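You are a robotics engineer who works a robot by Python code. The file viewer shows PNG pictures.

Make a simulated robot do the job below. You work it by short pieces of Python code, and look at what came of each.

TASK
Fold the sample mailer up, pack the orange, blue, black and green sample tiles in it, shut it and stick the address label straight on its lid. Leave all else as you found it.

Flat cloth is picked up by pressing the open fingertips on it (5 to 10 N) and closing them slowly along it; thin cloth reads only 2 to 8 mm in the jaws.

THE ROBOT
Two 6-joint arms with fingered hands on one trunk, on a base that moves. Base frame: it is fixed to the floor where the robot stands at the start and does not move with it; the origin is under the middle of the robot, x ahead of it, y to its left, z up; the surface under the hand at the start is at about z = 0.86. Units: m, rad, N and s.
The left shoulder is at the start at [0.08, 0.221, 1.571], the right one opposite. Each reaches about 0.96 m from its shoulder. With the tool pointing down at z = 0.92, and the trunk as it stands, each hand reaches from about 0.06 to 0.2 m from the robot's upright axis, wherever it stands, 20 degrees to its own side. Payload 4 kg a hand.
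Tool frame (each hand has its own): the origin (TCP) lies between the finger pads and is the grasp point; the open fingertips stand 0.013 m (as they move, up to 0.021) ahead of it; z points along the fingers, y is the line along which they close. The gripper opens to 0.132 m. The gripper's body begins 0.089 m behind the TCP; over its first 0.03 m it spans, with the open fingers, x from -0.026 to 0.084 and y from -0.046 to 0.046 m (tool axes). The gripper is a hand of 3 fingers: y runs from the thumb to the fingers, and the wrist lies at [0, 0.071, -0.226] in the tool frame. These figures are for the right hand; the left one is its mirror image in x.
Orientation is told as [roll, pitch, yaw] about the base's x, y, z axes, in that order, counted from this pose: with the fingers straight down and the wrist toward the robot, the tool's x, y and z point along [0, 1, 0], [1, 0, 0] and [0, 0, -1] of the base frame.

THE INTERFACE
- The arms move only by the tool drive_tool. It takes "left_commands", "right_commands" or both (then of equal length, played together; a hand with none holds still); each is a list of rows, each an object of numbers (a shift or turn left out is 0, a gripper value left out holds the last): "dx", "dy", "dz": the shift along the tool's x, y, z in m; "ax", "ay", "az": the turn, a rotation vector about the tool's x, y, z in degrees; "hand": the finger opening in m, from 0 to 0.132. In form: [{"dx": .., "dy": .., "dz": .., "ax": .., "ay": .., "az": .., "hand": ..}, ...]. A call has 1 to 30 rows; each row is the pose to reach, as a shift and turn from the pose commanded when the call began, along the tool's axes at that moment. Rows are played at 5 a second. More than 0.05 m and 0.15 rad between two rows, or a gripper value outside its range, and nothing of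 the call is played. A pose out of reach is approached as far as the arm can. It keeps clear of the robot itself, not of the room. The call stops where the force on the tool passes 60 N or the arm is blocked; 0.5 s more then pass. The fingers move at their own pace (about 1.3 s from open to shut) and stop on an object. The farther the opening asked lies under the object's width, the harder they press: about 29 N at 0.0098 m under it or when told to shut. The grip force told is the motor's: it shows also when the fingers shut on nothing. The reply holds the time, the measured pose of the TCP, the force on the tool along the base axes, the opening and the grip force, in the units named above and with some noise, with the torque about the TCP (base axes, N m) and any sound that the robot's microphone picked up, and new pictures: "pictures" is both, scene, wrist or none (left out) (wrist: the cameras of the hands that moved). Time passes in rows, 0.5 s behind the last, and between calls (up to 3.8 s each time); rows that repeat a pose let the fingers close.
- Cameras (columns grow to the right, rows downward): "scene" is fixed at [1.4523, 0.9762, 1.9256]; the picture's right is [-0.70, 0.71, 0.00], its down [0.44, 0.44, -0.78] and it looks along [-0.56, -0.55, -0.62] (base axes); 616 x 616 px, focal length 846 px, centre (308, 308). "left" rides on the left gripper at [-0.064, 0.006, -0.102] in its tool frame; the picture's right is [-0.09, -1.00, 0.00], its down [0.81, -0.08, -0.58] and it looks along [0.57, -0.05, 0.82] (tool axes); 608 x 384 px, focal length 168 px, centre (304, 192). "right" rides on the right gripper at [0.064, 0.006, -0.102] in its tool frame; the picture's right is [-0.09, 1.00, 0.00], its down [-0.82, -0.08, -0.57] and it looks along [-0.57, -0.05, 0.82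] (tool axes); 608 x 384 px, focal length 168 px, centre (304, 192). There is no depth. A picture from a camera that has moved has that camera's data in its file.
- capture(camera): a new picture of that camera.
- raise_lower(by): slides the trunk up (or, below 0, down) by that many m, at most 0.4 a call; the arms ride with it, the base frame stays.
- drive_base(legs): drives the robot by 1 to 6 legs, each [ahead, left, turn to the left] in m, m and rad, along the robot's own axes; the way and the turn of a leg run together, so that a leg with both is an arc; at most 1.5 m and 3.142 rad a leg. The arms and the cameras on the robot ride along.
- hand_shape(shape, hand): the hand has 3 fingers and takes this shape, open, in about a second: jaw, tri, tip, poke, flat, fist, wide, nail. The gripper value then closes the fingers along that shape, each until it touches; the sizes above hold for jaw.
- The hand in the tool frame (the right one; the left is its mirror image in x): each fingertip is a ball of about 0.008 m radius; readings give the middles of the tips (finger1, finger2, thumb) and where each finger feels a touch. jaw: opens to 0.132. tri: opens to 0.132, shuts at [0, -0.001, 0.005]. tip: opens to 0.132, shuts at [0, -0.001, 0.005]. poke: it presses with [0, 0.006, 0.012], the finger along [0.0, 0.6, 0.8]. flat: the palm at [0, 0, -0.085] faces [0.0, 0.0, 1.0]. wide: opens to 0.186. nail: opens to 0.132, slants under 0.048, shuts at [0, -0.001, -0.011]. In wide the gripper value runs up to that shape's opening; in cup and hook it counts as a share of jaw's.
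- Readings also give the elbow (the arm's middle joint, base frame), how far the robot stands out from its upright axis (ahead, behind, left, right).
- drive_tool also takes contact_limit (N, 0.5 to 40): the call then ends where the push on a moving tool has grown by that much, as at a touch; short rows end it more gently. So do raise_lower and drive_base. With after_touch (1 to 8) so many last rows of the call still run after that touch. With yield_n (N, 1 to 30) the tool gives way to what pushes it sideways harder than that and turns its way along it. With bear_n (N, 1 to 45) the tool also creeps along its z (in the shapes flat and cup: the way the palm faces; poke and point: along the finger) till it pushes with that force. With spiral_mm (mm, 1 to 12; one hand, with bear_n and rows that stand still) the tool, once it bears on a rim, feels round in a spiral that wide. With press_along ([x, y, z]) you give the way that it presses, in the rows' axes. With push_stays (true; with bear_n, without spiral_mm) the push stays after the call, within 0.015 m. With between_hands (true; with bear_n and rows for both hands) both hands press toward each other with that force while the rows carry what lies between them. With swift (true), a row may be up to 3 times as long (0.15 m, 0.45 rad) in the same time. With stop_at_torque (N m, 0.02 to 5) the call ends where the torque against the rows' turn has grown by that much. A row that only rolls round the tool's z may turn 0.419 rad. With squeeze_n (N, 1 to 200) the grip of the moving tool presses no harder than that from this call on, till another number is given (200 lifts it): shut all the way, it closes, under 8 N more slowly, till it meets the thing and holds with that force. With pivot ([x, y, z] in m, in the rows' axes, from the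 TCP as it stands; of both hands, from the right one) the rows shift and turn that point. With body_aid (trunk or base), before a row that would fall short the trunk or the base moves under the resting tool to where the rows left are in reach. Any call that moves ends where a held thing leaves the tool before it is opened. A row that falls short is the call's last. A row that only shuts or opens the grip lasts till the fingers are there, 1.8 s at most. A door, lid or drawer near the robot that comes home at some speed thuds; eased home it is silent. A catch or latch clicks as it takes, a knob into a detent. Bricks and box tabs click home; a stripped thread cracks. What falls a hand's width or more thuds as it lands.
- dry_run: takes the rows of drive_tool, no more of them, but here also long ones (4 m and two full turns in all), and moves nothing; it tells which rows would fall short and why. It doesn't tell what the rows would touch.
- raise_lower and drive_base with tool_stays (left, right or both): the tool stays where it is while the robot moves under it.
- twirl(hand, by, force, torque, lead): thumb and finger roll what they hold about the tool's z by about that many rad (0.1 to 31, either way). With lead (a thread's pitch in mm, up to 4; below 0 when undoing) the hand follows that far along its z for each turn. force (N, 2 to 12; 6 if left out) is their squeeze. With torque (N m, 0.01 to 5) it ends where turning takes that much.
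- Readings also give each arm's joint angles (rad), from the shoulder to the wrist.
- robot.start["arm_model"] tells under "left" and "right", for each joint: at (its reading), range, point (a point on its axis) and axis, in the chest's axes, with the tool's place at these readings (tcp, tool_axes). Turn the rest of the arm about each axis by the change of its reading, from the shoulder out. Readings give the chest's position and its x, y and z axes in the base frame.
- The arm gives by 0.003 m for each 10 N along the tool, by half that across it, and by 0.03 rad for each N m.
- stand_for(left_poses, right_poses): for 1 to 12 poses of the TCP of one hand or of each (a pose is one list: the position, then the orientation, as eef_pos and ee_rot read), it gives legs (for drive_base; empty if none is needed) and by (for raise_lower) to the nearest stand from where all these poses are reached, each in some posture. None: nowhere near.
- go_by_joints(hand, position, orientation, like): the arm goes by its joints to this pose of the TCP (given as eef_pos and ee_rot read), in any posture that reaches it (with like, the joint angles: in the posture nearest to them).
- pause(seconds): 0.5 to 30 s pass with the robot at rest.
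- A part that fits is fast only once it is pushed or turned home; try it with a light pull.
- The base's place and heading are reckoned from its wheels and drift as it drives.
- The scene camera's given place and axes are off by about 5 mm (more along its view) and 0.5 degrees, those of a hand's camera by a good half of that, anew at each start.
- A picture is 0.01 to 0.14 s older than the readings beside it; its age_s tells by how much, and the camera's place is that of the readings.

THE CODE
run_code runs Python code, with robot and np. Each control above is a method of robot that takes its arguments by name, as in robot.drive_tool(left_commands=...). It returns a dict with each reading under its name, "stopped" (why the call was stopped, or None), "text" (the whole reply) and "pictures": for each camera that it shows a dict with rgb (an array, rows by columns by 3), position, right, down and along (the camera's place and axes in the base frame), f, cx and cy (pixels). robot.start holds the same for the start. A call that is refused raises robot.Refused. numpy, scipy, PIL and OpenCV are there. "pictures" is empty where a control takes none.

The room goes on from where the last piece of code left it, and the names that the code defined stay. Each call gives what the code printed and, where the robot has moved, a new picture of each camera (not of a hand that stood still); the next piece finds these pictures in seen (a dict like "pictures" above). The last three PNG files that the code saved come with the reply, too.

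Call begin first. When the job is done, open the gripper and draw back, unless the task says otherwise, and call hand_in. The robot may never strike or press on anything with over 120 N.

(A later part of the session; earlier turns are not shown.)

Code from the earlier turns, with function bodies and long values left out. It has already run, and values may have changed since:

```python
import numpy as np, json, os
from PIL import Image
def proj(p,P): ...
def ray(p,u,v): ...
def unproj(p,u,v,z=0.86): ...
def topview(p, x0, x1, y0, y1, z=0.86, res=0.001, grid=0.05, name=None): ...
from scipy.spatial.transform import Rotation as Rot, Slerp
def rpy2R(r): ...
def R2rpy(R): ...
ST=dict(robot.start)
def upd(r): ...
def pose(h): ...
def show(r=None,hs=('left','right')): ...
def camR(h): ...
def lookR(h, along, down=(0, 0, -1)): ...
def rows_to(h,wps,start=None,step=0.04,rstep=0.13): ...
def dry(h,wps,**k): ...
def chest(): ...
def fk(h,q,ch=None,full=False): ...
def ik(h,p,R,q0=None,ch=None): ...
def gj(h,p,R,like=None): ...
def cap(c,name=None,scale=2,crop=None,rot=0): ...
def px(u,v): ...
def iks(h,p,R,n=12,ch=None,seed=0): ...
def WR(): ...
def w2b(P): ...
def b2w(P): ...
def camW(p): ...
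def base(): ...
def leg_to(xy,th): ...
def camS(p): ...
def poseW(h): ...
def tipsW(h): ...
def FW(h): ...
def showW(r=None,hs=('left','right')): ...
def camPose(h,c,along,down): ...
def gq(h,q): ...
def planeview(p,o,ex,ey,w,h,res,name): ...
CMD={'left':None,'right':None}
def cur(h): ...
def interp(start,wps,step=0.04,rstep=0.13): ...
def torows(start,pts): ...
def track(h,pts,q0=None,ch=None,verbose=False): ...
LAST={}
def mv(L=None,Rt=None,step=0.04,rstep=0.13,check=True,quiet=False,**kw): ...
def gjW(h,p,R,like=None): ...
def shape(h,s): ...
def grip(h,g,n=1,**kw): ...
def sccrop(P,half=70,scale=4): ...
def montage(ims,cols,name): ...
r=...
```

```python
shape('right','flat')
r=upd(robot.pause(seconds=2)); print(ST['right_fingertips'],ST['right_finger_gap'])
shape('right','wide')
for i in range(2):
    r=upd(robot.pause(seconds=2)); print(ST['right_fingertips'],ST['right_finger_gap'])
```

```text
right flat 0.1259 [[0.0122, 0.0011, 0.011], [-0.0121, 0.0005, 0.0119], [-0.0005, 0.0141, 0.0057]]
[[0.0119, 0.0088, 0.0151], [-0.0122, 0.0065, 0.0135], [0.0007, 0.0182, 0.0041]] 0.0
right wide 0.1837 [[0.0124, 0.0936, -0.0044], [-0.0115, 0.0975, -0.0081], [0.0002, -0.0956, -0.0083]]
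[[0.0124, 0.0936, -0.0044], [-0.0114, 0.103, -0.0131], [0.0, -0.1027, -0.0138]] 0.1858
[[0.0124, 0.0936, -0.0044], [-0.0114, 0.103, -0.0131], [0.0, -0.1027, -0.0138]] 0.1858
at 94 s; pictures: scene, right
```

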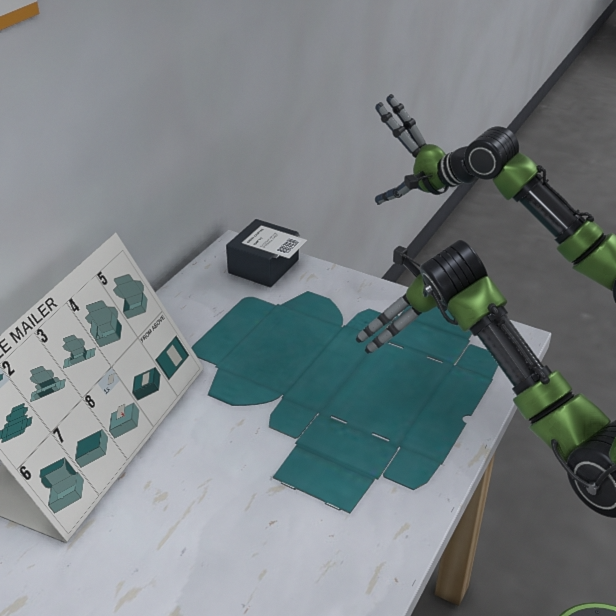

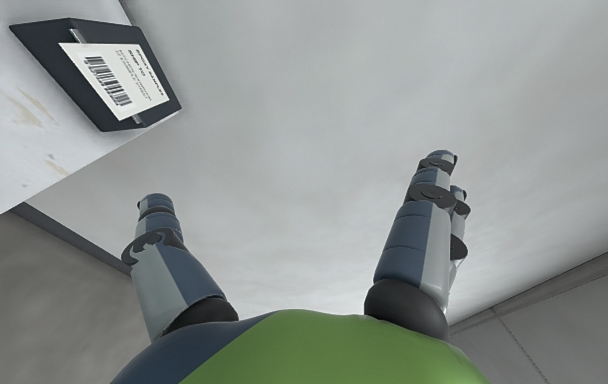

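```python
shape('right','jaw'); r=upd(robot.pause(seconds=1)); print(ST['right_fingertips'])
for c,al in (([-0.1,-0.44,0.02],[0.3,1,0.0]),([-0.15,-0.42,0.02],[0.7,1,0.0]),([-0.33,-0.2,0.02],[1,0.3,0.0])):
  for dn in ([0,0,1],[0,0,-1],[1,-0.5,0],[-1,0.5,0]):
    pp,R=camPose('right',c,al,dn)
    print(c,dn,pp.round(3),R[:,2].round(2),np.round(iks('right',w2b(pp),WR()@R,6),2))
```

```text
right jaw 0.1313 [[0.0122, 0.073, 0.0076], [-0.0123, 0.0757, 0.004], [0.0005, -0.0756, 0.0037]]
[[0.0117, 0.0687, 0.0095], [-0.0118, 0.0736, 0.005], [0.0001, -0.0751, 0.0043]]
[-0.1, -0.44, 0.02] [0, 0, 1] [-0.065 -0.325  0.014] [ 0.24  0.78 -0.58] [[ 0.68  0.18  0.    1.32 -1.98  1.18 -0.38]
 [ 0.68  0.18  0.    1.32  1.16 -1.18  2.76]]
[-0.1, -0.44, 0.02] [0, 0, -1] [-0.065 -0.325  0.026] [0.23 0.78 0.58] []
[-0.1, -0.44, 0.02] [1, -0.5, 0] [-0.071 -0.323  0.02 ] [-0.32  0.95 -0.  ] []
[-0.1, -0.44, 0.02] [-1, 0.5, 0] [-0.059 -0.326  0.02 ] [0.79 0.62 0.  ] []
[-0.15, -0.42, 0.02] [0, 0, 1] [-0.081 -0.321  0.014] [ 0.47  0.67 -0.58] [[ 0.67 -0.03  0.    1.58 -2.07  0.9  -0.18]
 [ 0.67 -0.03  0.    1.58  1.07 -0.9   2.97]]
[-0.15, -0.42, 0.02] [0, 0, -1] [-0.081 -0.321  0.026] [0.47 0.67 0.58] []
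[-0.15, -0.42, 0.02] [1, -0.5, 0] [-0.086 -0.318  0.02 ] [-0.  1. -0.] []
[-0.15, -0.42, 0.02] [-1, 0.5, 0] [-0.076 -0.325  0.02 ] [0.94 0.34 0.  ] [[ 0.68  0.1   0.    0.81  2.39 -1.68  0.65]
 [ 0.68  0.1   0.    0.81 -0.75  1.68 -2.49]]
[-0.33, -0.2, 0.02] [0, 0, 1] [-0.215 -0.165  0.014] [ 0.78  0.23 -0.58] [[-0.44 -0.64  0.    2.03 -1.2  -0.92 -0.57]
 [-0.44 -0.64  0.    2.03  1.94  0.92  2.58]]
[-0.33, -0.2, 0.02] [0, 0, -1] [-0.215 -0.165  0.026] [0.78 0.24 0.58] [[ 0.45 -0.15  0.    0.86  1.9  -1.82 -1.31]
 [ 0.45 -0.15  0.    0.86 -1.24  1.82  1.83]]
[-0.33, -0.2, 0.02] [1, -0.5, 0] [-0.216 -0.159  0.02 ] [ 0.62  0.79 -0.  ] [[ 0.61 -0.4   0.    1.76  0.9  -1.32 -1.77]
 [ 0.61 -0.4   0.    1.76 -2.24  1.32  1.37]]
[-0.33, -0.2, 0.02] [-1, 0.5, 0] [-0.213 -0.171  0.02 ] [ 0.95 -0.32  0.  ] [[-0.75 -0.34  0.    1.23  0.71  1.66  2.3 ]]
at 96 s; pictures: scene, right
```

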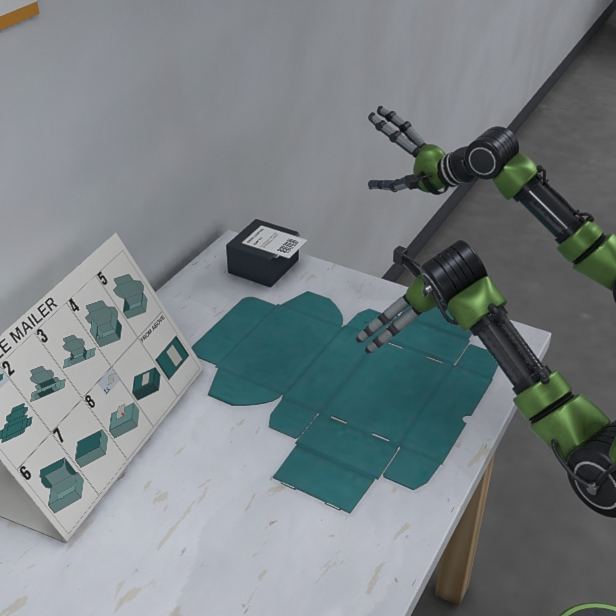

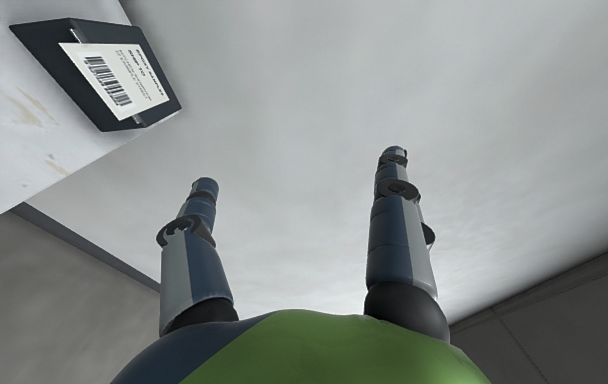

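```python
ims=[]
shape('right','nail')
for g in (0.09,0.045,0.02):
    grip('right',g,3); print(g,ST['right_fingertips'])
    p=cap('right'); ims.append(Image.fromarray(p['rgb']).crop((170,120,450,340)).resize((840,660),Image.LANCZOS))
shape('right','jaw'); grip('right',0.03,3); print(ST['right_fingertips']); p=cap('right'); ims.append(Image.fromarray(p['rgb']).crop((170,120,450,340)).resize((840,660),Image.LANCZOS))
montage(ims,2,'a.png')
grip('right',0.132,3); print(ST['right_fingertips'])
```

```text
right nail 0.1314 [[0.0109, 0.0737, 0.0052], [-0.0118, 0.0736, 0.005], [0.0001, -0.0751, 0.0043]]
0.09 [[0.0119, 0.0532, 0.0056], [-0.0116, 0.0528, 0.0054], [-0.001, -0.0543, 0.0042]]
0.045 [[0.0114, 0.0296, -0.0108], [-0.0128, 0.0296, -0.0106], [-0.0007, -0.0312, -0.0122]]
0.02 [[0.0118, 0.018, -0.0112], [-0.0123, 0.0169, -0.0115], [-0.0002, -0.0187, -0.0117]]
right jaw 0.1303 [[0.0119, 0.0732, 0.0049], [-0.0123, 0.0727, 0.0061], [-0.0005, -0.0725, 0.0051]]
[[0.0119, 0.0218, 0.0055], [-0.0121, 0.0231, 0.0047], [0.0001, -0.0245, 0.0037]]
[[0.0119, 0.0731, 0.0049], [-0.0123, 0.0745, 0.0051], [0.0003, -0.0765, 0.0043]]
at 108 s; pictures: scene, a.png
```

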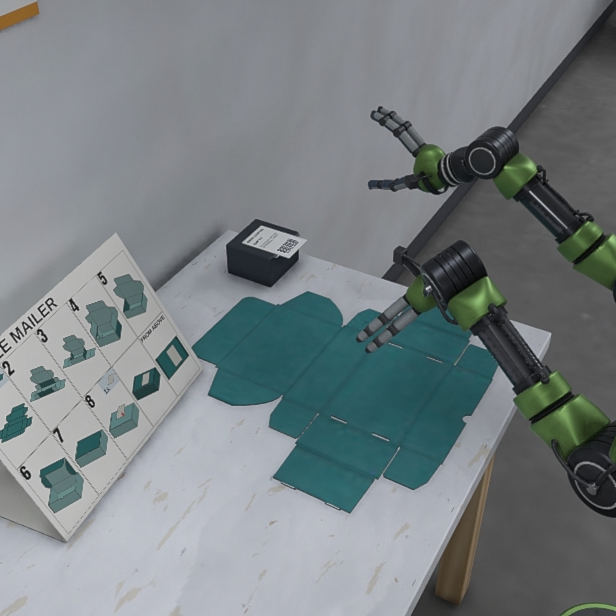

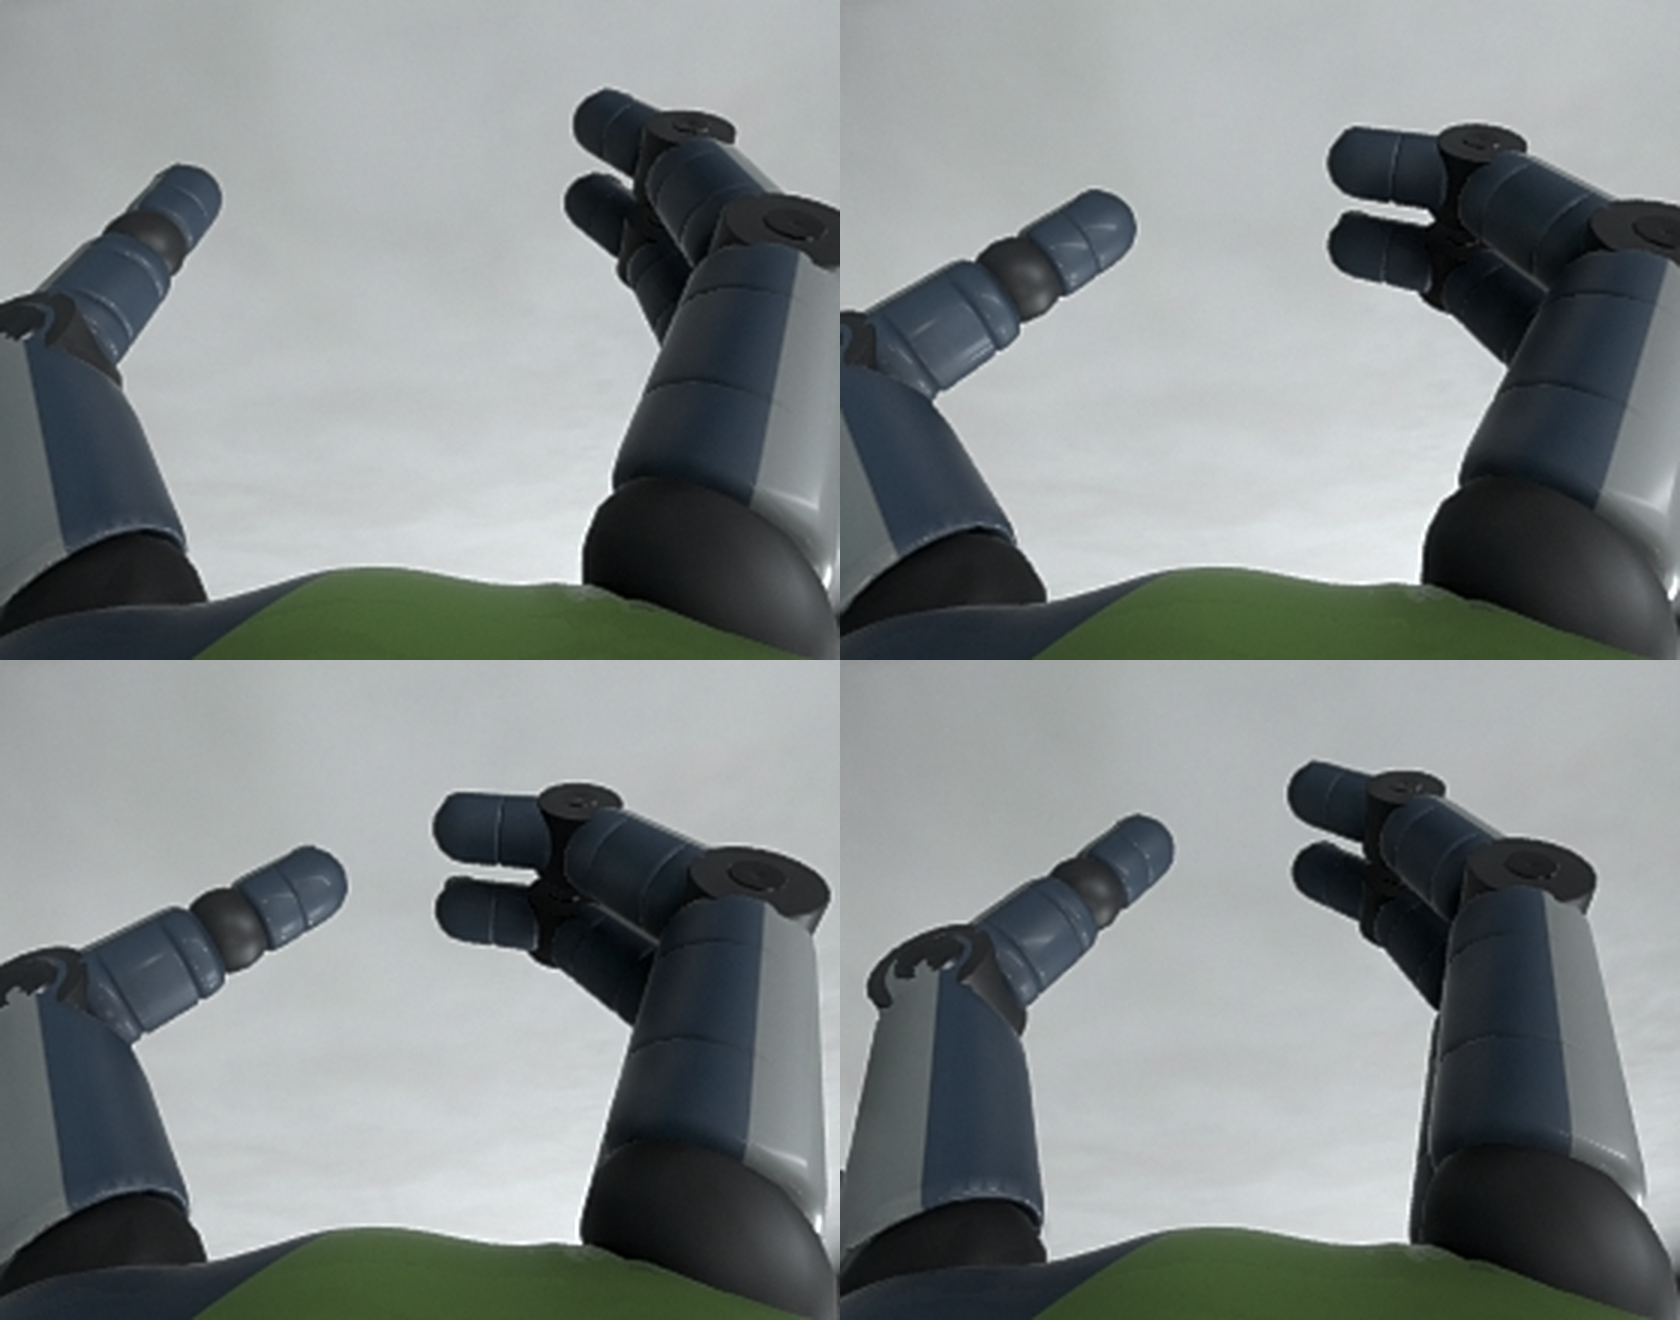

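```python
def Rzy(z,y):
    z=np.array(z,float); z/=np.linalg.norm(z); y=np.array(y,float); y=y-z*(z@y); y/=np.linalg.norm(y)
    return np.stack([np.cross(y,z),y,z],1)
def Rax(ax,deg): 
    ax=np.array(ax,float); return Rot.from_rotvec(ax/np.linalg.norm(ax)*np.radians(deg)).as_matrix()
def sol(h,p,R,n=6): return np.round(iks(h,w2b(p),WR()@R,n),2)
RL=Rzy([0,0,-1],[0,1,0])
for X in (0,-0.08):
  for RR in (RL,Rzy([0.3,0,-1],[0,1,0]),Rzy([0,0,-1],[0,-1,0]),Rzy([0,0,-1],[1,0,0]),Rzy([0,0,-1],[-1,0,0]),Rzy([0,0,-1],[-1,1,0])): print(X,RR[:,1].round(2),RR[:,2].round(2),sol('left',[X,0,0.02],RR).tolist())
```

```text
0 [0. 1. 0.] [ 0.  0. -1.] [[-0.3, 0.53, 0.0, 1.11, 0.67, -1.45, 1.84], [-0.3, 0.53, 0.0, 1.11, -2.47, 1.45, -1.3]]
0 [0. 1. 0.] [ 0.29  0.   -0.96] [[-0.33, 0.34, 0.0, 1.38, 0.6, -1.27, 1.74], [-0.33, 0.34, 0.0, 1.38, -2.54, 1.27, -1.4]]
0 [ 0. -1.  0.] [ 0.  0. -1.] [[-0.52, 0.76, 0.0, 0.72, -0.62, -1.81, -1.12], [-0.52, 0.76, 0.0, 0.72, 2.52, 1.81, 2.03]]
0 [1. 0. 0.] [ 0.  0. -1.] []
0 [-1.  0.  0.] [ 0.  0. -1.] [[-0.47, 0.41, 0.0, 1.32, 2.82, 1.1, 0.51], [-0.47, 0.41, 0.0, 1.32, -0.32, -1.1, -2.64]]
0 [-0.71  0.71  0.  ] [ 0.  0. -1.] [[-0.36, 0.4, 0.0, 1.32, 0.31, -1.09, 2.65], [-0.36, 0.4, 0.0, 1.32, -2.83, 1.09, -0.49]]
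-0.08 [0. 1. 0.] [ 0.  0. -1.] [[-0.34, 0.3, 0.0, 1.47, 0.66, -1.52, 1.95], [-0.34, 0.3, 0.0, 1.47, -2.48, 1.52, -1.19]]
-0.08 [0. 1. 0.] [ 0.29  0.   -0.96] [[-0.39, 0.14, 0.0, 1.66, 0.57, -1.3, 1.83], [-0.39, 0.14, 0.0, 1.66, -2.57, 1.3, -1.31]]
-0.08 [ 0. -1.  0.] [ 0.  0. -1.] []
-0.08 [1. 0. 0.] [ 0.  0. -1.] []
-0.08 [-1.  0.  0.] [ 0.  0. -1.] [[-0.54, 0.21, 0.0, 1.6, 2.79, 1.2, 0.55], [-0.54, 0.21, 0.0, 1.6, -0.35, -1.2, -2.59]]
-0.08 [-0.71  0.71  0.  ] [ 0.  0. -1.] [[-0.42, 0.2, 0.0, 1.61, 0.26, -1.16, 2.74]]
at 108 s; pictures: none, as the robot has not moved
```

```python
mv(L=[([0.0,0,0.08],RL,0.12),([0,0,0.035],None)])
r=mv(L=[([0,0,0.0],None)],step=0.005,contact_limit=3)
print(r['text']); print(tipsW('left').round(4))
```

```text
{"left joints allow a turn about the tool's z of": [1.571, -1.047]}
left pW [ 0.0006 -0.0011  0.037 ] y [ 0.  1. -0.] z [ 0. -0. -1.] F [0.2 0.6 0.4] gap 0.1197 gf 0.0 q [-0.3   0.52  0.    1.18  0.67 -1.49  1.87]
{'left_touch': [[-0.011, 0.0675, 0.0127], [0.0127, 0.0684, 0.0123], [-0.0005, -0.0689, 0.0132]], "left joints allow a turn about the tool's z of": [1.222, -1.047], 'stopped in row 6 (left hand)': "the force on the tool changed by as much as was asked; the commanded pose now lies on the row's line, as far along as the tool got"}
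STOPPED: stopped in row 6 (left hand): the force on the tool changed by as much as was asked; the commanded pose now lies on the row's line, as far along as the tool got
left pW [ 0.0017 -0.0009  0.0151] y [0. 1. 0.] z [ 0.  0. -1.] F [-0.3 -0.1  1. ] gap 0.1194 gf 0.1 q [-0.3   0.53  0.    1.12  0.67 -1.44  1.84]
time_s: 111.8
left_eef_pos: [0.5642, 0.3026, 0.8751]
left_ee_rot: [-0.003, -0.001, 0.261]
left_force: [-0.2, 0.3, 1.0]
left_torque: [0.0, 0.0, 0.04]
left_finger_gap: 0.1194
left_grip_force: 0.1
left_shape: jaw
left_fingertips: [[-0.0122, 0.0682, 0.0049], [0.0117, 0.0674, 0.0049], [0.0001, -0.0686, 0.0037]]
left_touch: [[-0.011, 0.0675, 0.0127], [0.0127, 0.0684, 0.0123], [-0.0005, -0.0689, 0.0132]]
left_joint angles: [-0.305, 0.527, 0.0, 1.115, 0.67, -1.44, 1.836]
left_elbow: [0.6419, 0.6699, 1.1182]
right_eef_pos: [0.3479, 0.0615, 1.1669]
right_ee_rot: [3.104, -1.541, 1.788]
right_force: [0.3, 0.0, -0.8]
right_torque: [0.0, -0.03, 0.01]
right_finger_gap: 0.1308
right_grip_force: 0.1
right_shape: jaw
right_fingertips: [[0.0119, 0.0731, 0.0049], [-0.0123, 0.0745, 0.0051], [0.0003, -0.0765, 0.0043]]
right_joint angles: [0.106, 0.384, 0.0, 1.735, 0.007, -1.215, -0.007]
right_elbow: [0.2557, 0.5944, 1.0864]
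left joints allow a turn about the tool's z of: [1.222, -1.047]
trunk travel left (down, up): [-0.674, 0.166]
robot x, y, heading: [0.4132, 0.908, -1.295]
stands out: [0.814, 0.29, 0.31, 0.321]
chest position: [0.4127, 0.9019, 1.4221]
chest axes: [[0.275, -0.9614, -0.0036], [0.9614, 0.275, 0.0005], [0.0005, -0.0036, 1.0]]
stopped in row 6 (left hand): the force on the tool changed by as much as was asked; the commanded pose now lies on the row's line, as far along as the tool got
[[ 0.014   0.0673  0.0103]
 [-0.0099  0.0665  0.0102]
 [ 0.0015 -0.0695  0.0113]]
at 112 s; pictures: scene, left
```

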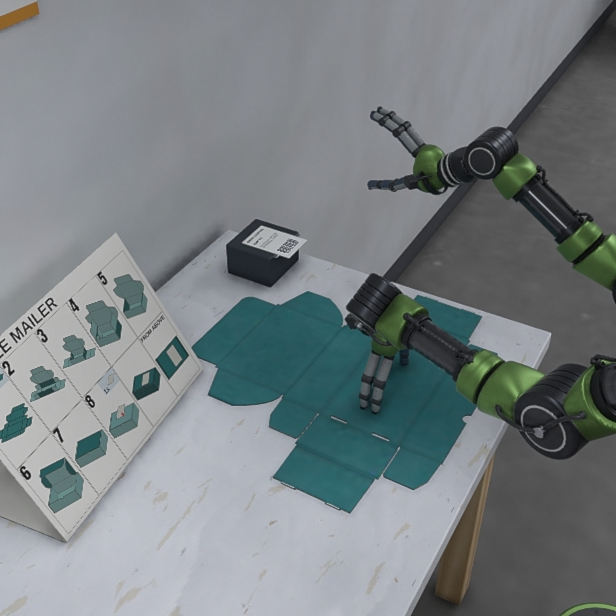

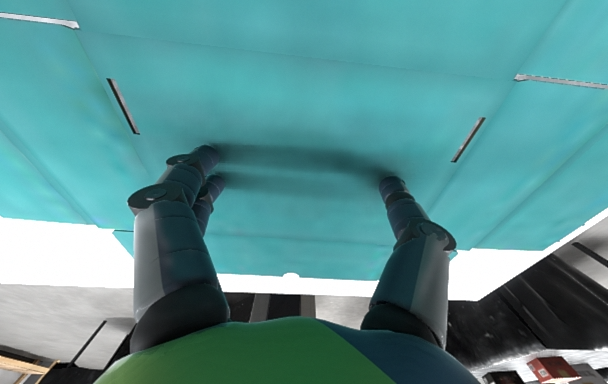

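```python
def hold(h,n=3,**kw):
    r=upd(robot.drive_tool(**{h+'_commands':[dict(dx=0.0)]*n},**kw)); LAST['r']=r
    if 'bear_n' in kw: CMD[h]=None
    return r
r=hold('left',4,bear_n=8); showW(r,('left',))
p0,R_=poseW('left')
r=mv(L=[(p0+[-0.08,0,0],None)],step=0.008,bear_n=8)
def stop(name='a.png',z=0.002,box=(-0.3,0.45,-0.36,0.36),res=0.0007):
    p=cap('scene'); return topview(camS(p),*box,z=z,res=res,grid=0.05,name=name)
stop()
```

```text
left pW [ 0.0015 -0.0009  0.0146] y [0. 1. 0.] z [ 0.  0. -1.] F [-1.6 -0.9  8.3] gap 0.12 gf 0.1 q [-0.31  0.53  0.    1.1   0.66 -1.44  1.84]
{'left_touch': [[-0.0091, 0.0727, 0.0129], [0.0138, 0.0732, 0.0131], [-0.0001, -0.0687, 0.012]], "left joints allow a turn about the tool's z of": [0.873, -0.873]}
left pW [-0.0779 -0.0008  0.0153] y [0.01 1.   0.01] z [ 0.01  0.01 -1.  ] F [3.3 0.3 9.6] gap 0.1203 gf 0.1 q [-0.35  0.3   0.    1.46  0.65 -1.5   1.94]
at 116 s; pictures: scene, left, a.png
```

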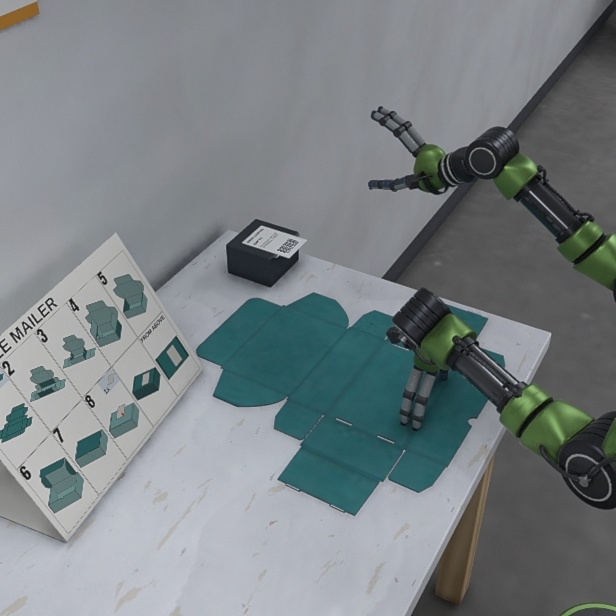

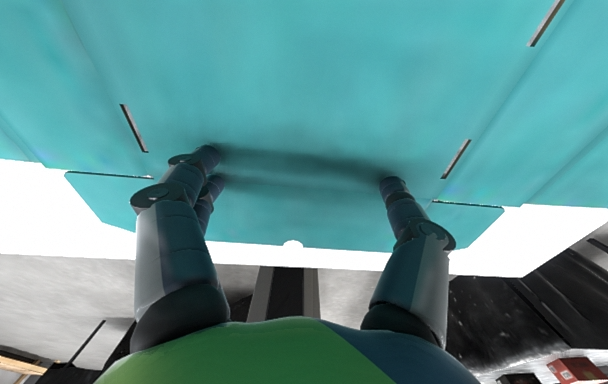

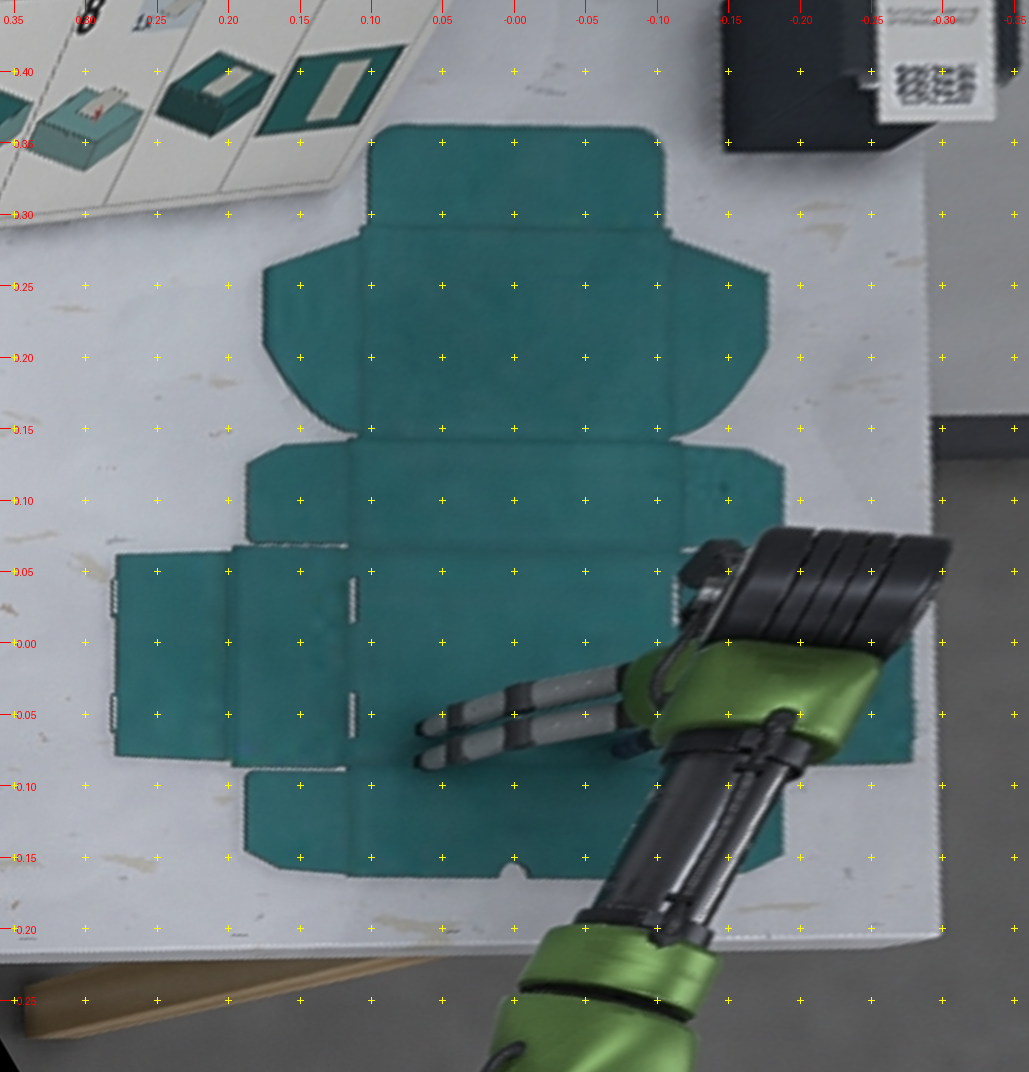

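```python
mv(L=[([-0.078,0,0.04],RL)],quiet=True)
shape('left','wide')
mv(L=[([-0.01,0,0.03],RL),([-0.01,0,0.012],RL)])
r=mv(L=[([-0.01,0,-0.02],None)],step=0.005,contact_limit=3); print(tipsW('left').round(4), ST['left_fingertips'])
r=hold('left',4,bear_n=6); showW(r,('left',)); print(r.get('left_touch'), ST['left_fingertips'])
p0,R_=poseW('left')
r=mv(L=[(p0+[-0.03,0,0],RL)],step=0.006,bear_n=6)
stop()
```

```text
left wide 0.1855 [[-0.012, 0.1014, -0.0115], [0.0116, 0.1007, -0.0121], [0.0, -0.1033, -0.0141]]
{"left joints allow a turn about the tool's z of": [1.396, -1.047]}
left pW [-0.0117  0.0007  0.007 ] y [-0.01  1.   -0.01] z [-0.01 -0.01 -1.  ] F [ 0.3 -0.2 -0.4] gap 0.1855 gf 0.0 q [-0.3   0.49  0.    1.14  0.68 -1.44  1.84]
{'left_touch': [[-0.0119, 0.1026, -0.0064], [0.0102, 0.1022, -0.0062], None], "left joints allow a turn about the tool's z of": [1.222, -1.047], 'stopped in row 4 (left hand)': "the force on the tool changed by as much as was asked; the commanded pose now lies on the row's line, as far along as the tool got"}
STOPPED: stopped in row 4 (left hand): the force on the tool changed by as much as was asked; the commanded pose now lies on the row's line, as far along as the tool got
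left pW [-0.0126  0.0002 -0.0022] y [-0.01  1.   -0.  ] z [-0.01 -0.01 -1.  ] F [-0.6 -0.8  1.3] gap 0.1856 gf 0.1 q [-0.3   0.5   0.    1.12  0.68 -1.41  1.83]
[[-0.0011  0.1029  0.0103]
 [-0.0255  0.1021  0.0092]
 [-0.0117 -0.1028  0.0132]] [[-0.0125, 0.1026, -0.0131], [0.0119, 0.102, -0.0118], [0.0003, -0.103, -0.0149]]
left pW [-0.0102  0.0017 -0.0038] y [-0.01  1.    0.  ] z [-0.01  0.   -1.  ] F [-0.9  2.9  7.1] gap 0.1849 gf 0.0 q [-0.31  0.5   0.    1.11  0.67 -1.41  1.83]
[[-0.0123, 0.1012, -0.0062], [0.0112, 0.101, -0.0064], [0.0004, -0.1038, -0.007]] [[-0.0119, 0.1013, -0.0122], [0.012, 0.1013, -0.0115], [0.0003, -0.103, -0.0149]]
{'left_touch': [[-0.0118, 0.1037, -0.0064], [0.012, 0.1017, -0.0066], None], "left joints allow a turn about the tool's z of": [1.396, -1.047]}
left pW [-0.0387  0.0014 -0.0042] y [ 0.01  1.   -0.  ] z [-0. -0. -1.] F [2.2 0.4 6.2] gap 0.1856 gf 0.1 q [-0.32  0.41  0.    1.25  0.67 -1.44  1.86]
at 124 s; pictures: scene, left, a.png
```

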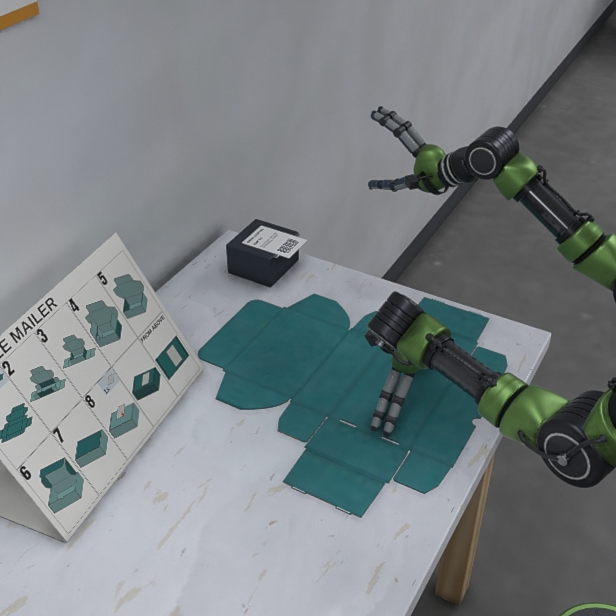

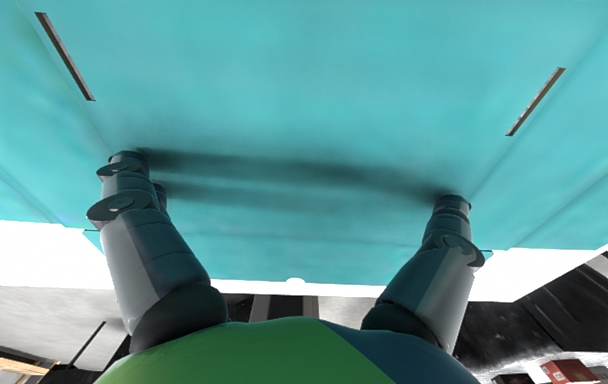

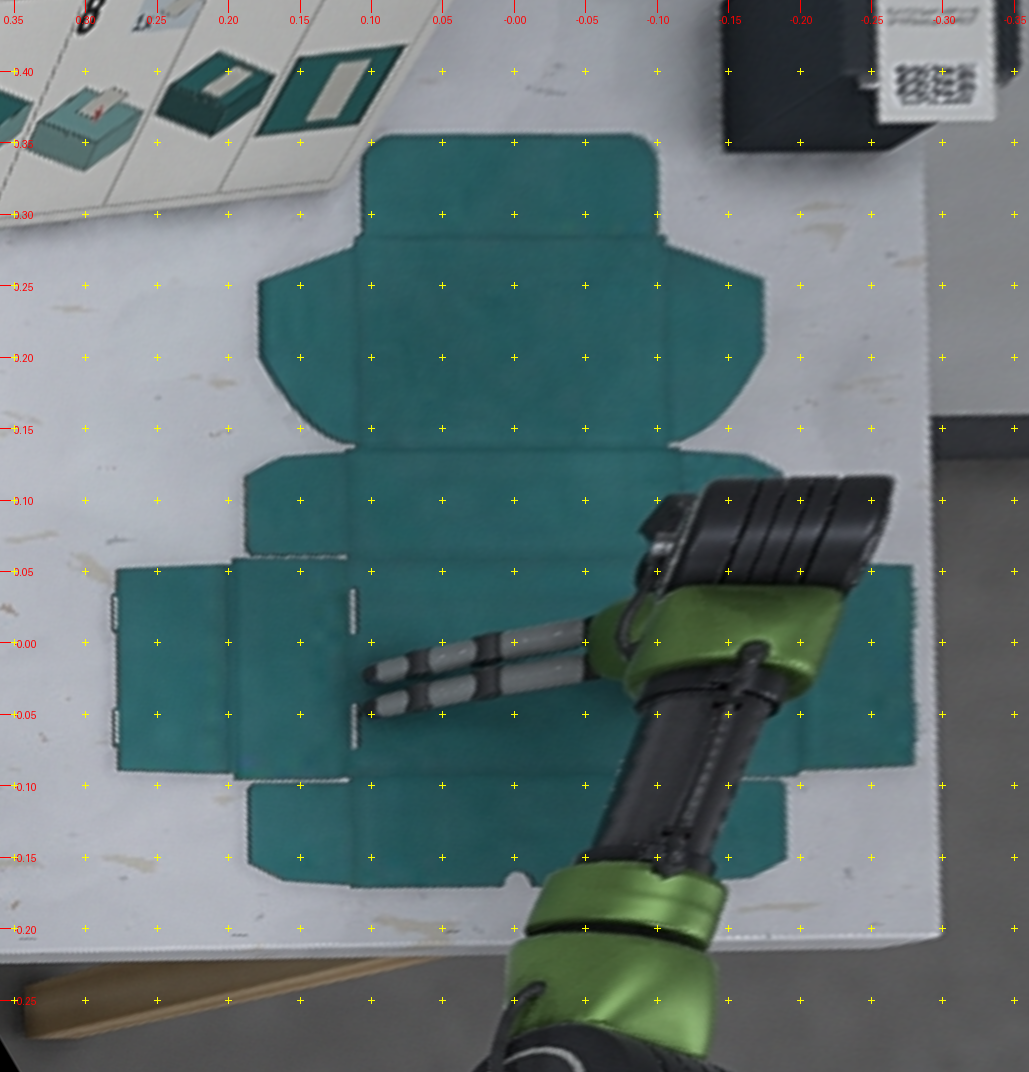

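```python
mv(L=[([-0.039,0,0.05],RL)],quiet=True)
shape('left','jaw')
RR=Rzy([0,0,-1],[0,-1,0])
mv(L=[([0.0,0.1,0.08],RL,0.01),([0.085,0.24,0.05],RL)],Rt=[([0.085,-0.24,0.2],Rzy([1,0,-1],[0,-1,0]),0.01),([0.085,-0.24,0.05],RR)])
for h,Y in (('left',0.24),('right',-0.24)):
    w=[([0.085,Y,0.025],None)]; w2=[([0.085,Y,0.0],None)]
    mv(**{'L' if h=='left' else 'Rt':w},quiet=True)
    r=mv(**{'L' if h=='left' else 'Rt':w2},step=0.004,contact_limit=2); print(tipsW(h).round(4))
```

```text
left jaw 0.1311 [[-0.0114, 0.0747, 0.005], [0.0127, 0.0746, 0.0047], [-0.0007, -0.0761, 0.0043]]
{"left joints allow a turn about the tool's z of": [0.349, -1.396], "right joints allow a turn about the tool's z of": [1.396, -0.524]}
left pW [0.081  0.2414 0.0434] y [-0.01  1.   -0.02] z [-0.   -0.02 -1.  ] F [-0.1 -0.4  0. ] gap 0.0109 gf 0.0 q [ 0.12  0.76  0.    0.78  0.71 -1.63  1.45]
right pW [ 0.0854 -0.2407  0.0491] y [ 0. -1. -0.] z [-0.  0. -1.] F [-0.2 -0.   0.3] gap 0.0109 gf 0.1 q [ 0.18  0.76  0.    0.82  0.69 -1.68  1.45]
{'left_touch': [[-0.0127, 0.0112, 0.0152], None, None], "left joints allow a turn about the tool's z of": [0.175, -1.396], 'stopped in row 4 (left hand)': "the force on the tool changed by as much as was asked; the commanded pose now lies on the row's line, as far along as the tool got"}
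STOPPED: stopped in row 4 (left hand): the force on the tool changed by as much as was asked; the commanded pose now lies on the row's line, as far along as the tool got
left pW [0.0829 0.2402 0.0162] y [-0.01  1.   -0.02] z [-0.   -0.02 -1.  ] F [-0.1 -0.2  0.2] gap 0.0094 gf 0.0 q [ 0.12  0.79  0.    0.65  0.71 -1.55  1.39]
[[0.0947 0.2532 0.0107]
 [0.071  0.2528 0.0116]
 [0.083  0.2256 0.0131]]
{'left_touch': [[-0.0119, 0.0118, 0.0145], None, None], 'right_touch': [None, None, [0.001, -0.0153, 0.0154]], "right joints allow a turn about the tool's z of": [1.396, -0.175], 'stopped in row 5 (right hand)': "the force on the tool changed by as much as was asked; the commanded pose now lies on the row's line, as far along as the tool got"}
STOPPED: stopped in row 5 (right hand): the force on the tool changed by as much as was asked; the commanded pose now lies on the row's line, as far along as the tool got
right pW [ 0.0879 -0.2404  0.0141] y [ 0. -1. -0.] z [-0.  0. -1.] F [-0.2 -0.3  1.1] gap 0.0095 gf 0.1 q [ 0.18  0.8   0.    0.64  0.69 -1.57  1.36]
[[ 0.0999 -0.2537  0.009 ]
 [ 0.0762 -0.2536  0.0088]
 [ 0.0875 -0.2266  0.0098]]
at 136 s; pictures: scene, right, left
```

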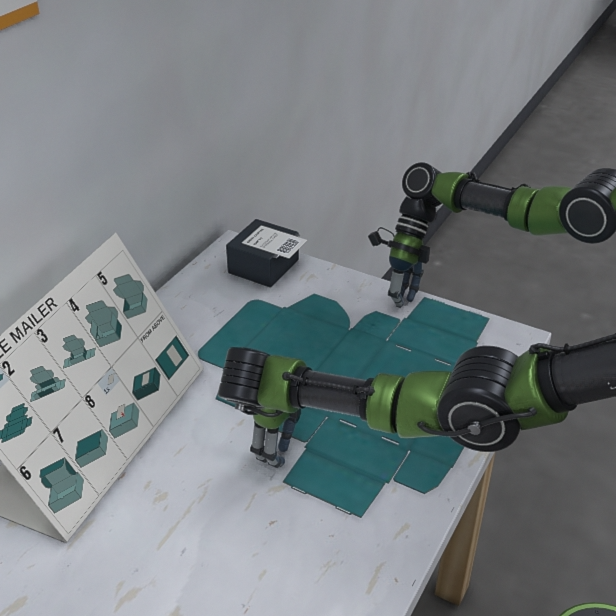

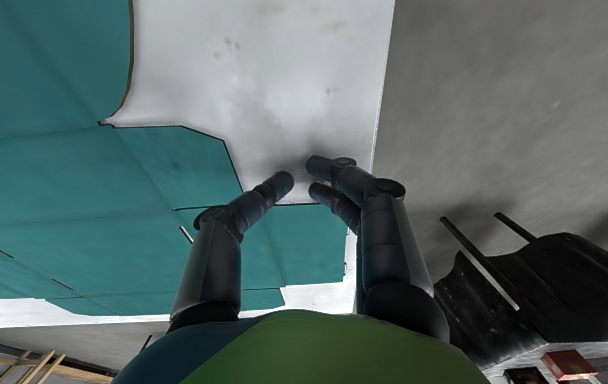

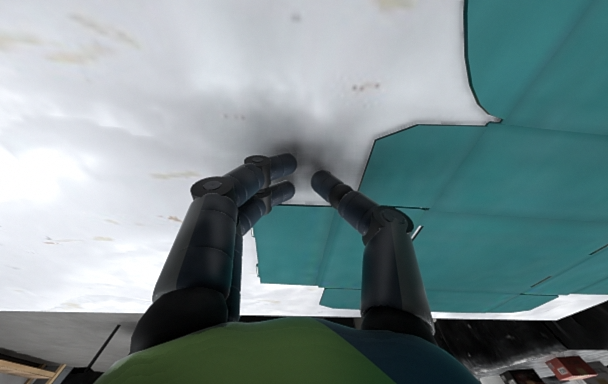

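```python
r=mv(L=[([0.074,0.24,0.0155],RL),([0.007,0.24,0.0155],RL)],Rt=[([0.074,-0.24,0.014],RR),([0.007,-0.24,0.014],RR)],step=0.008)
stop()
```

```text
{'left_touch': [None, None, [0.0032, -0.0153, 0.0143]], "left joints allow a turn about the tool's z of": [0.524, -1.396], "right joints allow a turn about the tool's z of": [1.396, -0.524]}
left pW [0.0043 0.2386 0.0141] y [ 0.  1. -0.] z [ 0. -0. -1.] F [-0.   0.3  0.1] gap 0.0104 gf 0.0 q [ 0.13  0.48  0.    1.18  0.7  -1.74  1.52]
right pW [ 0.0037 -0.2394  0.0137] y [ 0. -1. -0.] z [-0.  0. -1.] F [ 0.5 -0.1 -0.2] gap 0.013 gf 0.1 q [ 0.2   0.47  0.    1.21  0.7  -1.77  1.49]
at 139 s; pictures: scene, right, left, a.png
```

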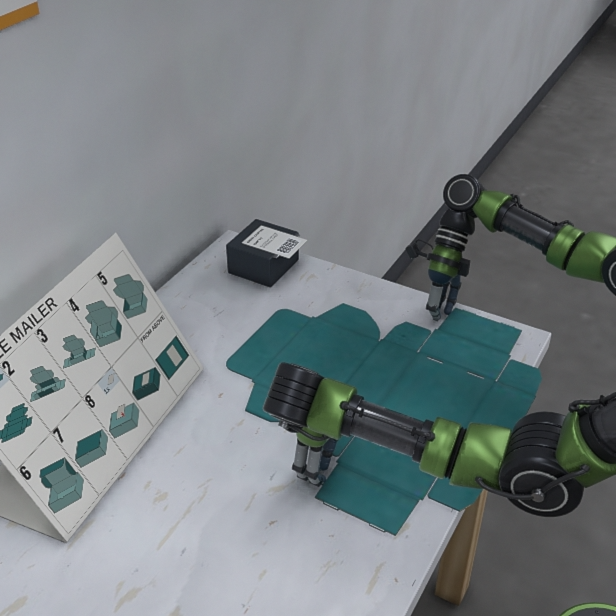

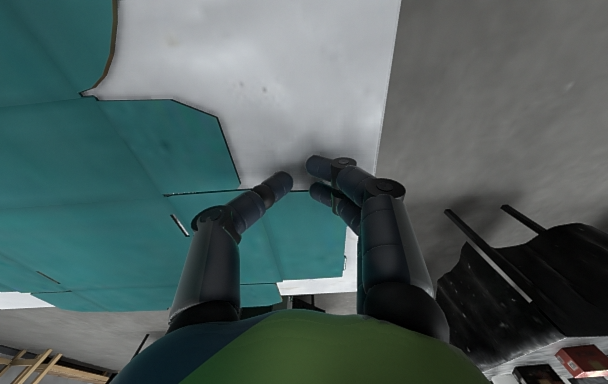

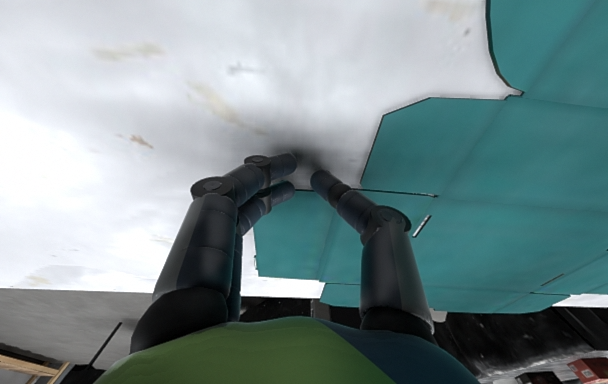

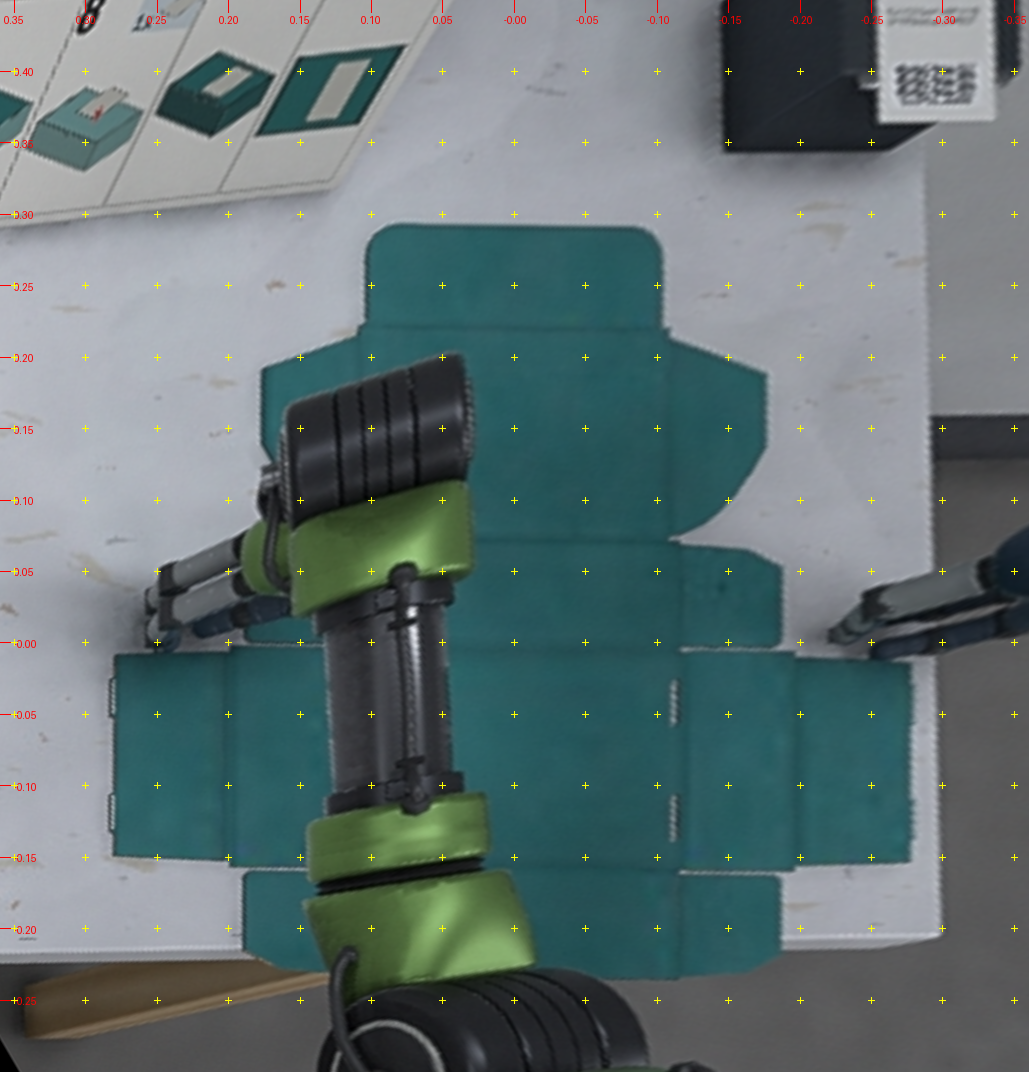

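```python
mv(L=[([0.015,0.24,0.07],RL)],Rt=[([0.015,-0.24,0.07],RR)],quiet=True)
for el in (20,30,45):
  for az in (0,20,40):
    z=[np.cos(np.radians(el))*np.cos(np.radians(az)),np.cos(np.radians(el))*np.sin(np.radians(az)),-np.sin(np.radians(el))]
    R_=Rzy(z,[np.sin(np.radians(az)),-np.cos(np.radians(az)),0])
    for P in ([-0.23,-0.06,-0.03],[-0.11,-0.06,0.05]):
        q,e=ik('right',w2b(P),WR()@R_); 
        print(el,az,P,q.round(2),round(e,4),b2w(fk('right',q,full=True)[2][3]).round(2))
```

```text
20 0 [-0.23, -0.06, -0.03] [-0.67 -0.57  0.    1.71  2.86 -0.17 -1.08] 0.0012 [-0.67 -0.32  0.23]
20 0 [-0.11, -0.06, 0.05] [-0.34 -0.39  0.    1.85  1.12 -0.4   0.61] 0.0 [-0.64 -0.25  0.2 ]
20 20 [-0.23, -0.06, -0.03] [-0.07 -0.55  0.    1.7   1.54 -0.94 -0.11] 0.0 [-0.7  -0.23  0.22]
20 20 [-0.11, -0.06, 0.05] [-0.03 -0.33  0.    1.81  1.31 -1.03  0.29] 0.0 [-0.62 -0.22  0.19]
20 40 [-0.23, -0.06, -0.03] [ 0.22 -0.4   0.    1.62  1.3  -1.53 -0.13] 0.0 [-0.65 -0.19  0.2 ]
20 40 [-0.11, -0.06, 0.05] [ 0.14 -0.17  0.    1.68  1.31 -1.54  0.18] 0.0 [-0.56 -0.21  0.19]
30 0 [-0.23, -0.06, -0.03] [-0.6  -0.58  0.    1.83  1.08 -0.16  0.79] 0.0 [-0.68 -0.31  0.23]
30 0 [-0.11, -0.06, 0.05] [-0.32 -0.36  0.    1.94  0.78 -0.59  1.05] 0.0 [-0.63 -0.24  0.2 ]
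30 20 [-0.23, -0.06, -0.03] [-0.1  -0.55  0.    1.82  1.3  -0.94  0.25] 0.0 [-0.7  -0.23  0.22]
30 20 [-0.11, -0.06, 0.05] [-0.05 -0.3   0.    1.89  1.11 -1.11  0.59] 0.0 [-0.61 -0.22  0.19]
30 40 [-0.23, -0.06, -0.03] [ 0.16 -0.42  0.    1.74  1.18 -1.51  0.11] 0.0 [-0.65 -0.19  0.2 ]
30 40 [-0.11, -0.06, 0.05] [ 0.1  -0.15  0.    1.77  1.18 -1.57  0.4 ] 0.0 [-0.56 -0.21  0.19]
45 0 [-0.23, -0.06, -0.03] [-0.48 -0.55  0.    1.96  0.64 -0.54  1.36] 0.0 [-0.68 -0.29  0.22]
45 0 [-0.11, -0.06, 0.05] [-0.28 -0.27  0.    2.01  0.61 -0.92  1.4 ] 0.0 [-0.6  -0.23  0.19]
45 20 [-0.23, -0.06, -0.03] [-0.15 -0.51  0.    1.93  0.99 -1.06  0.74] 0.0 [-0.68 -0.24  0.22]
45 20 [-0.11, -0.06, 0.05] [-0.08 -0.21  0.    1.95  0.9  -1.3   0.98] 0.0 [-0.58 -0.22  0.19]
45 40 [-0.23, -0.06, -0.03] [ 0.04 -0.39  0.    1.86  1.   -1.54  0.48] 0.0 [-0.64 -0.21  0.2 ]
45 40 [-0.11, -0.06, 0.05] [ 0.03 -0.08  0.    1.83  1.01 -1.68  0.72] 0.0 [-0.53 -0.21  0.19]
at 140 s; pictures: scene, right, left
```

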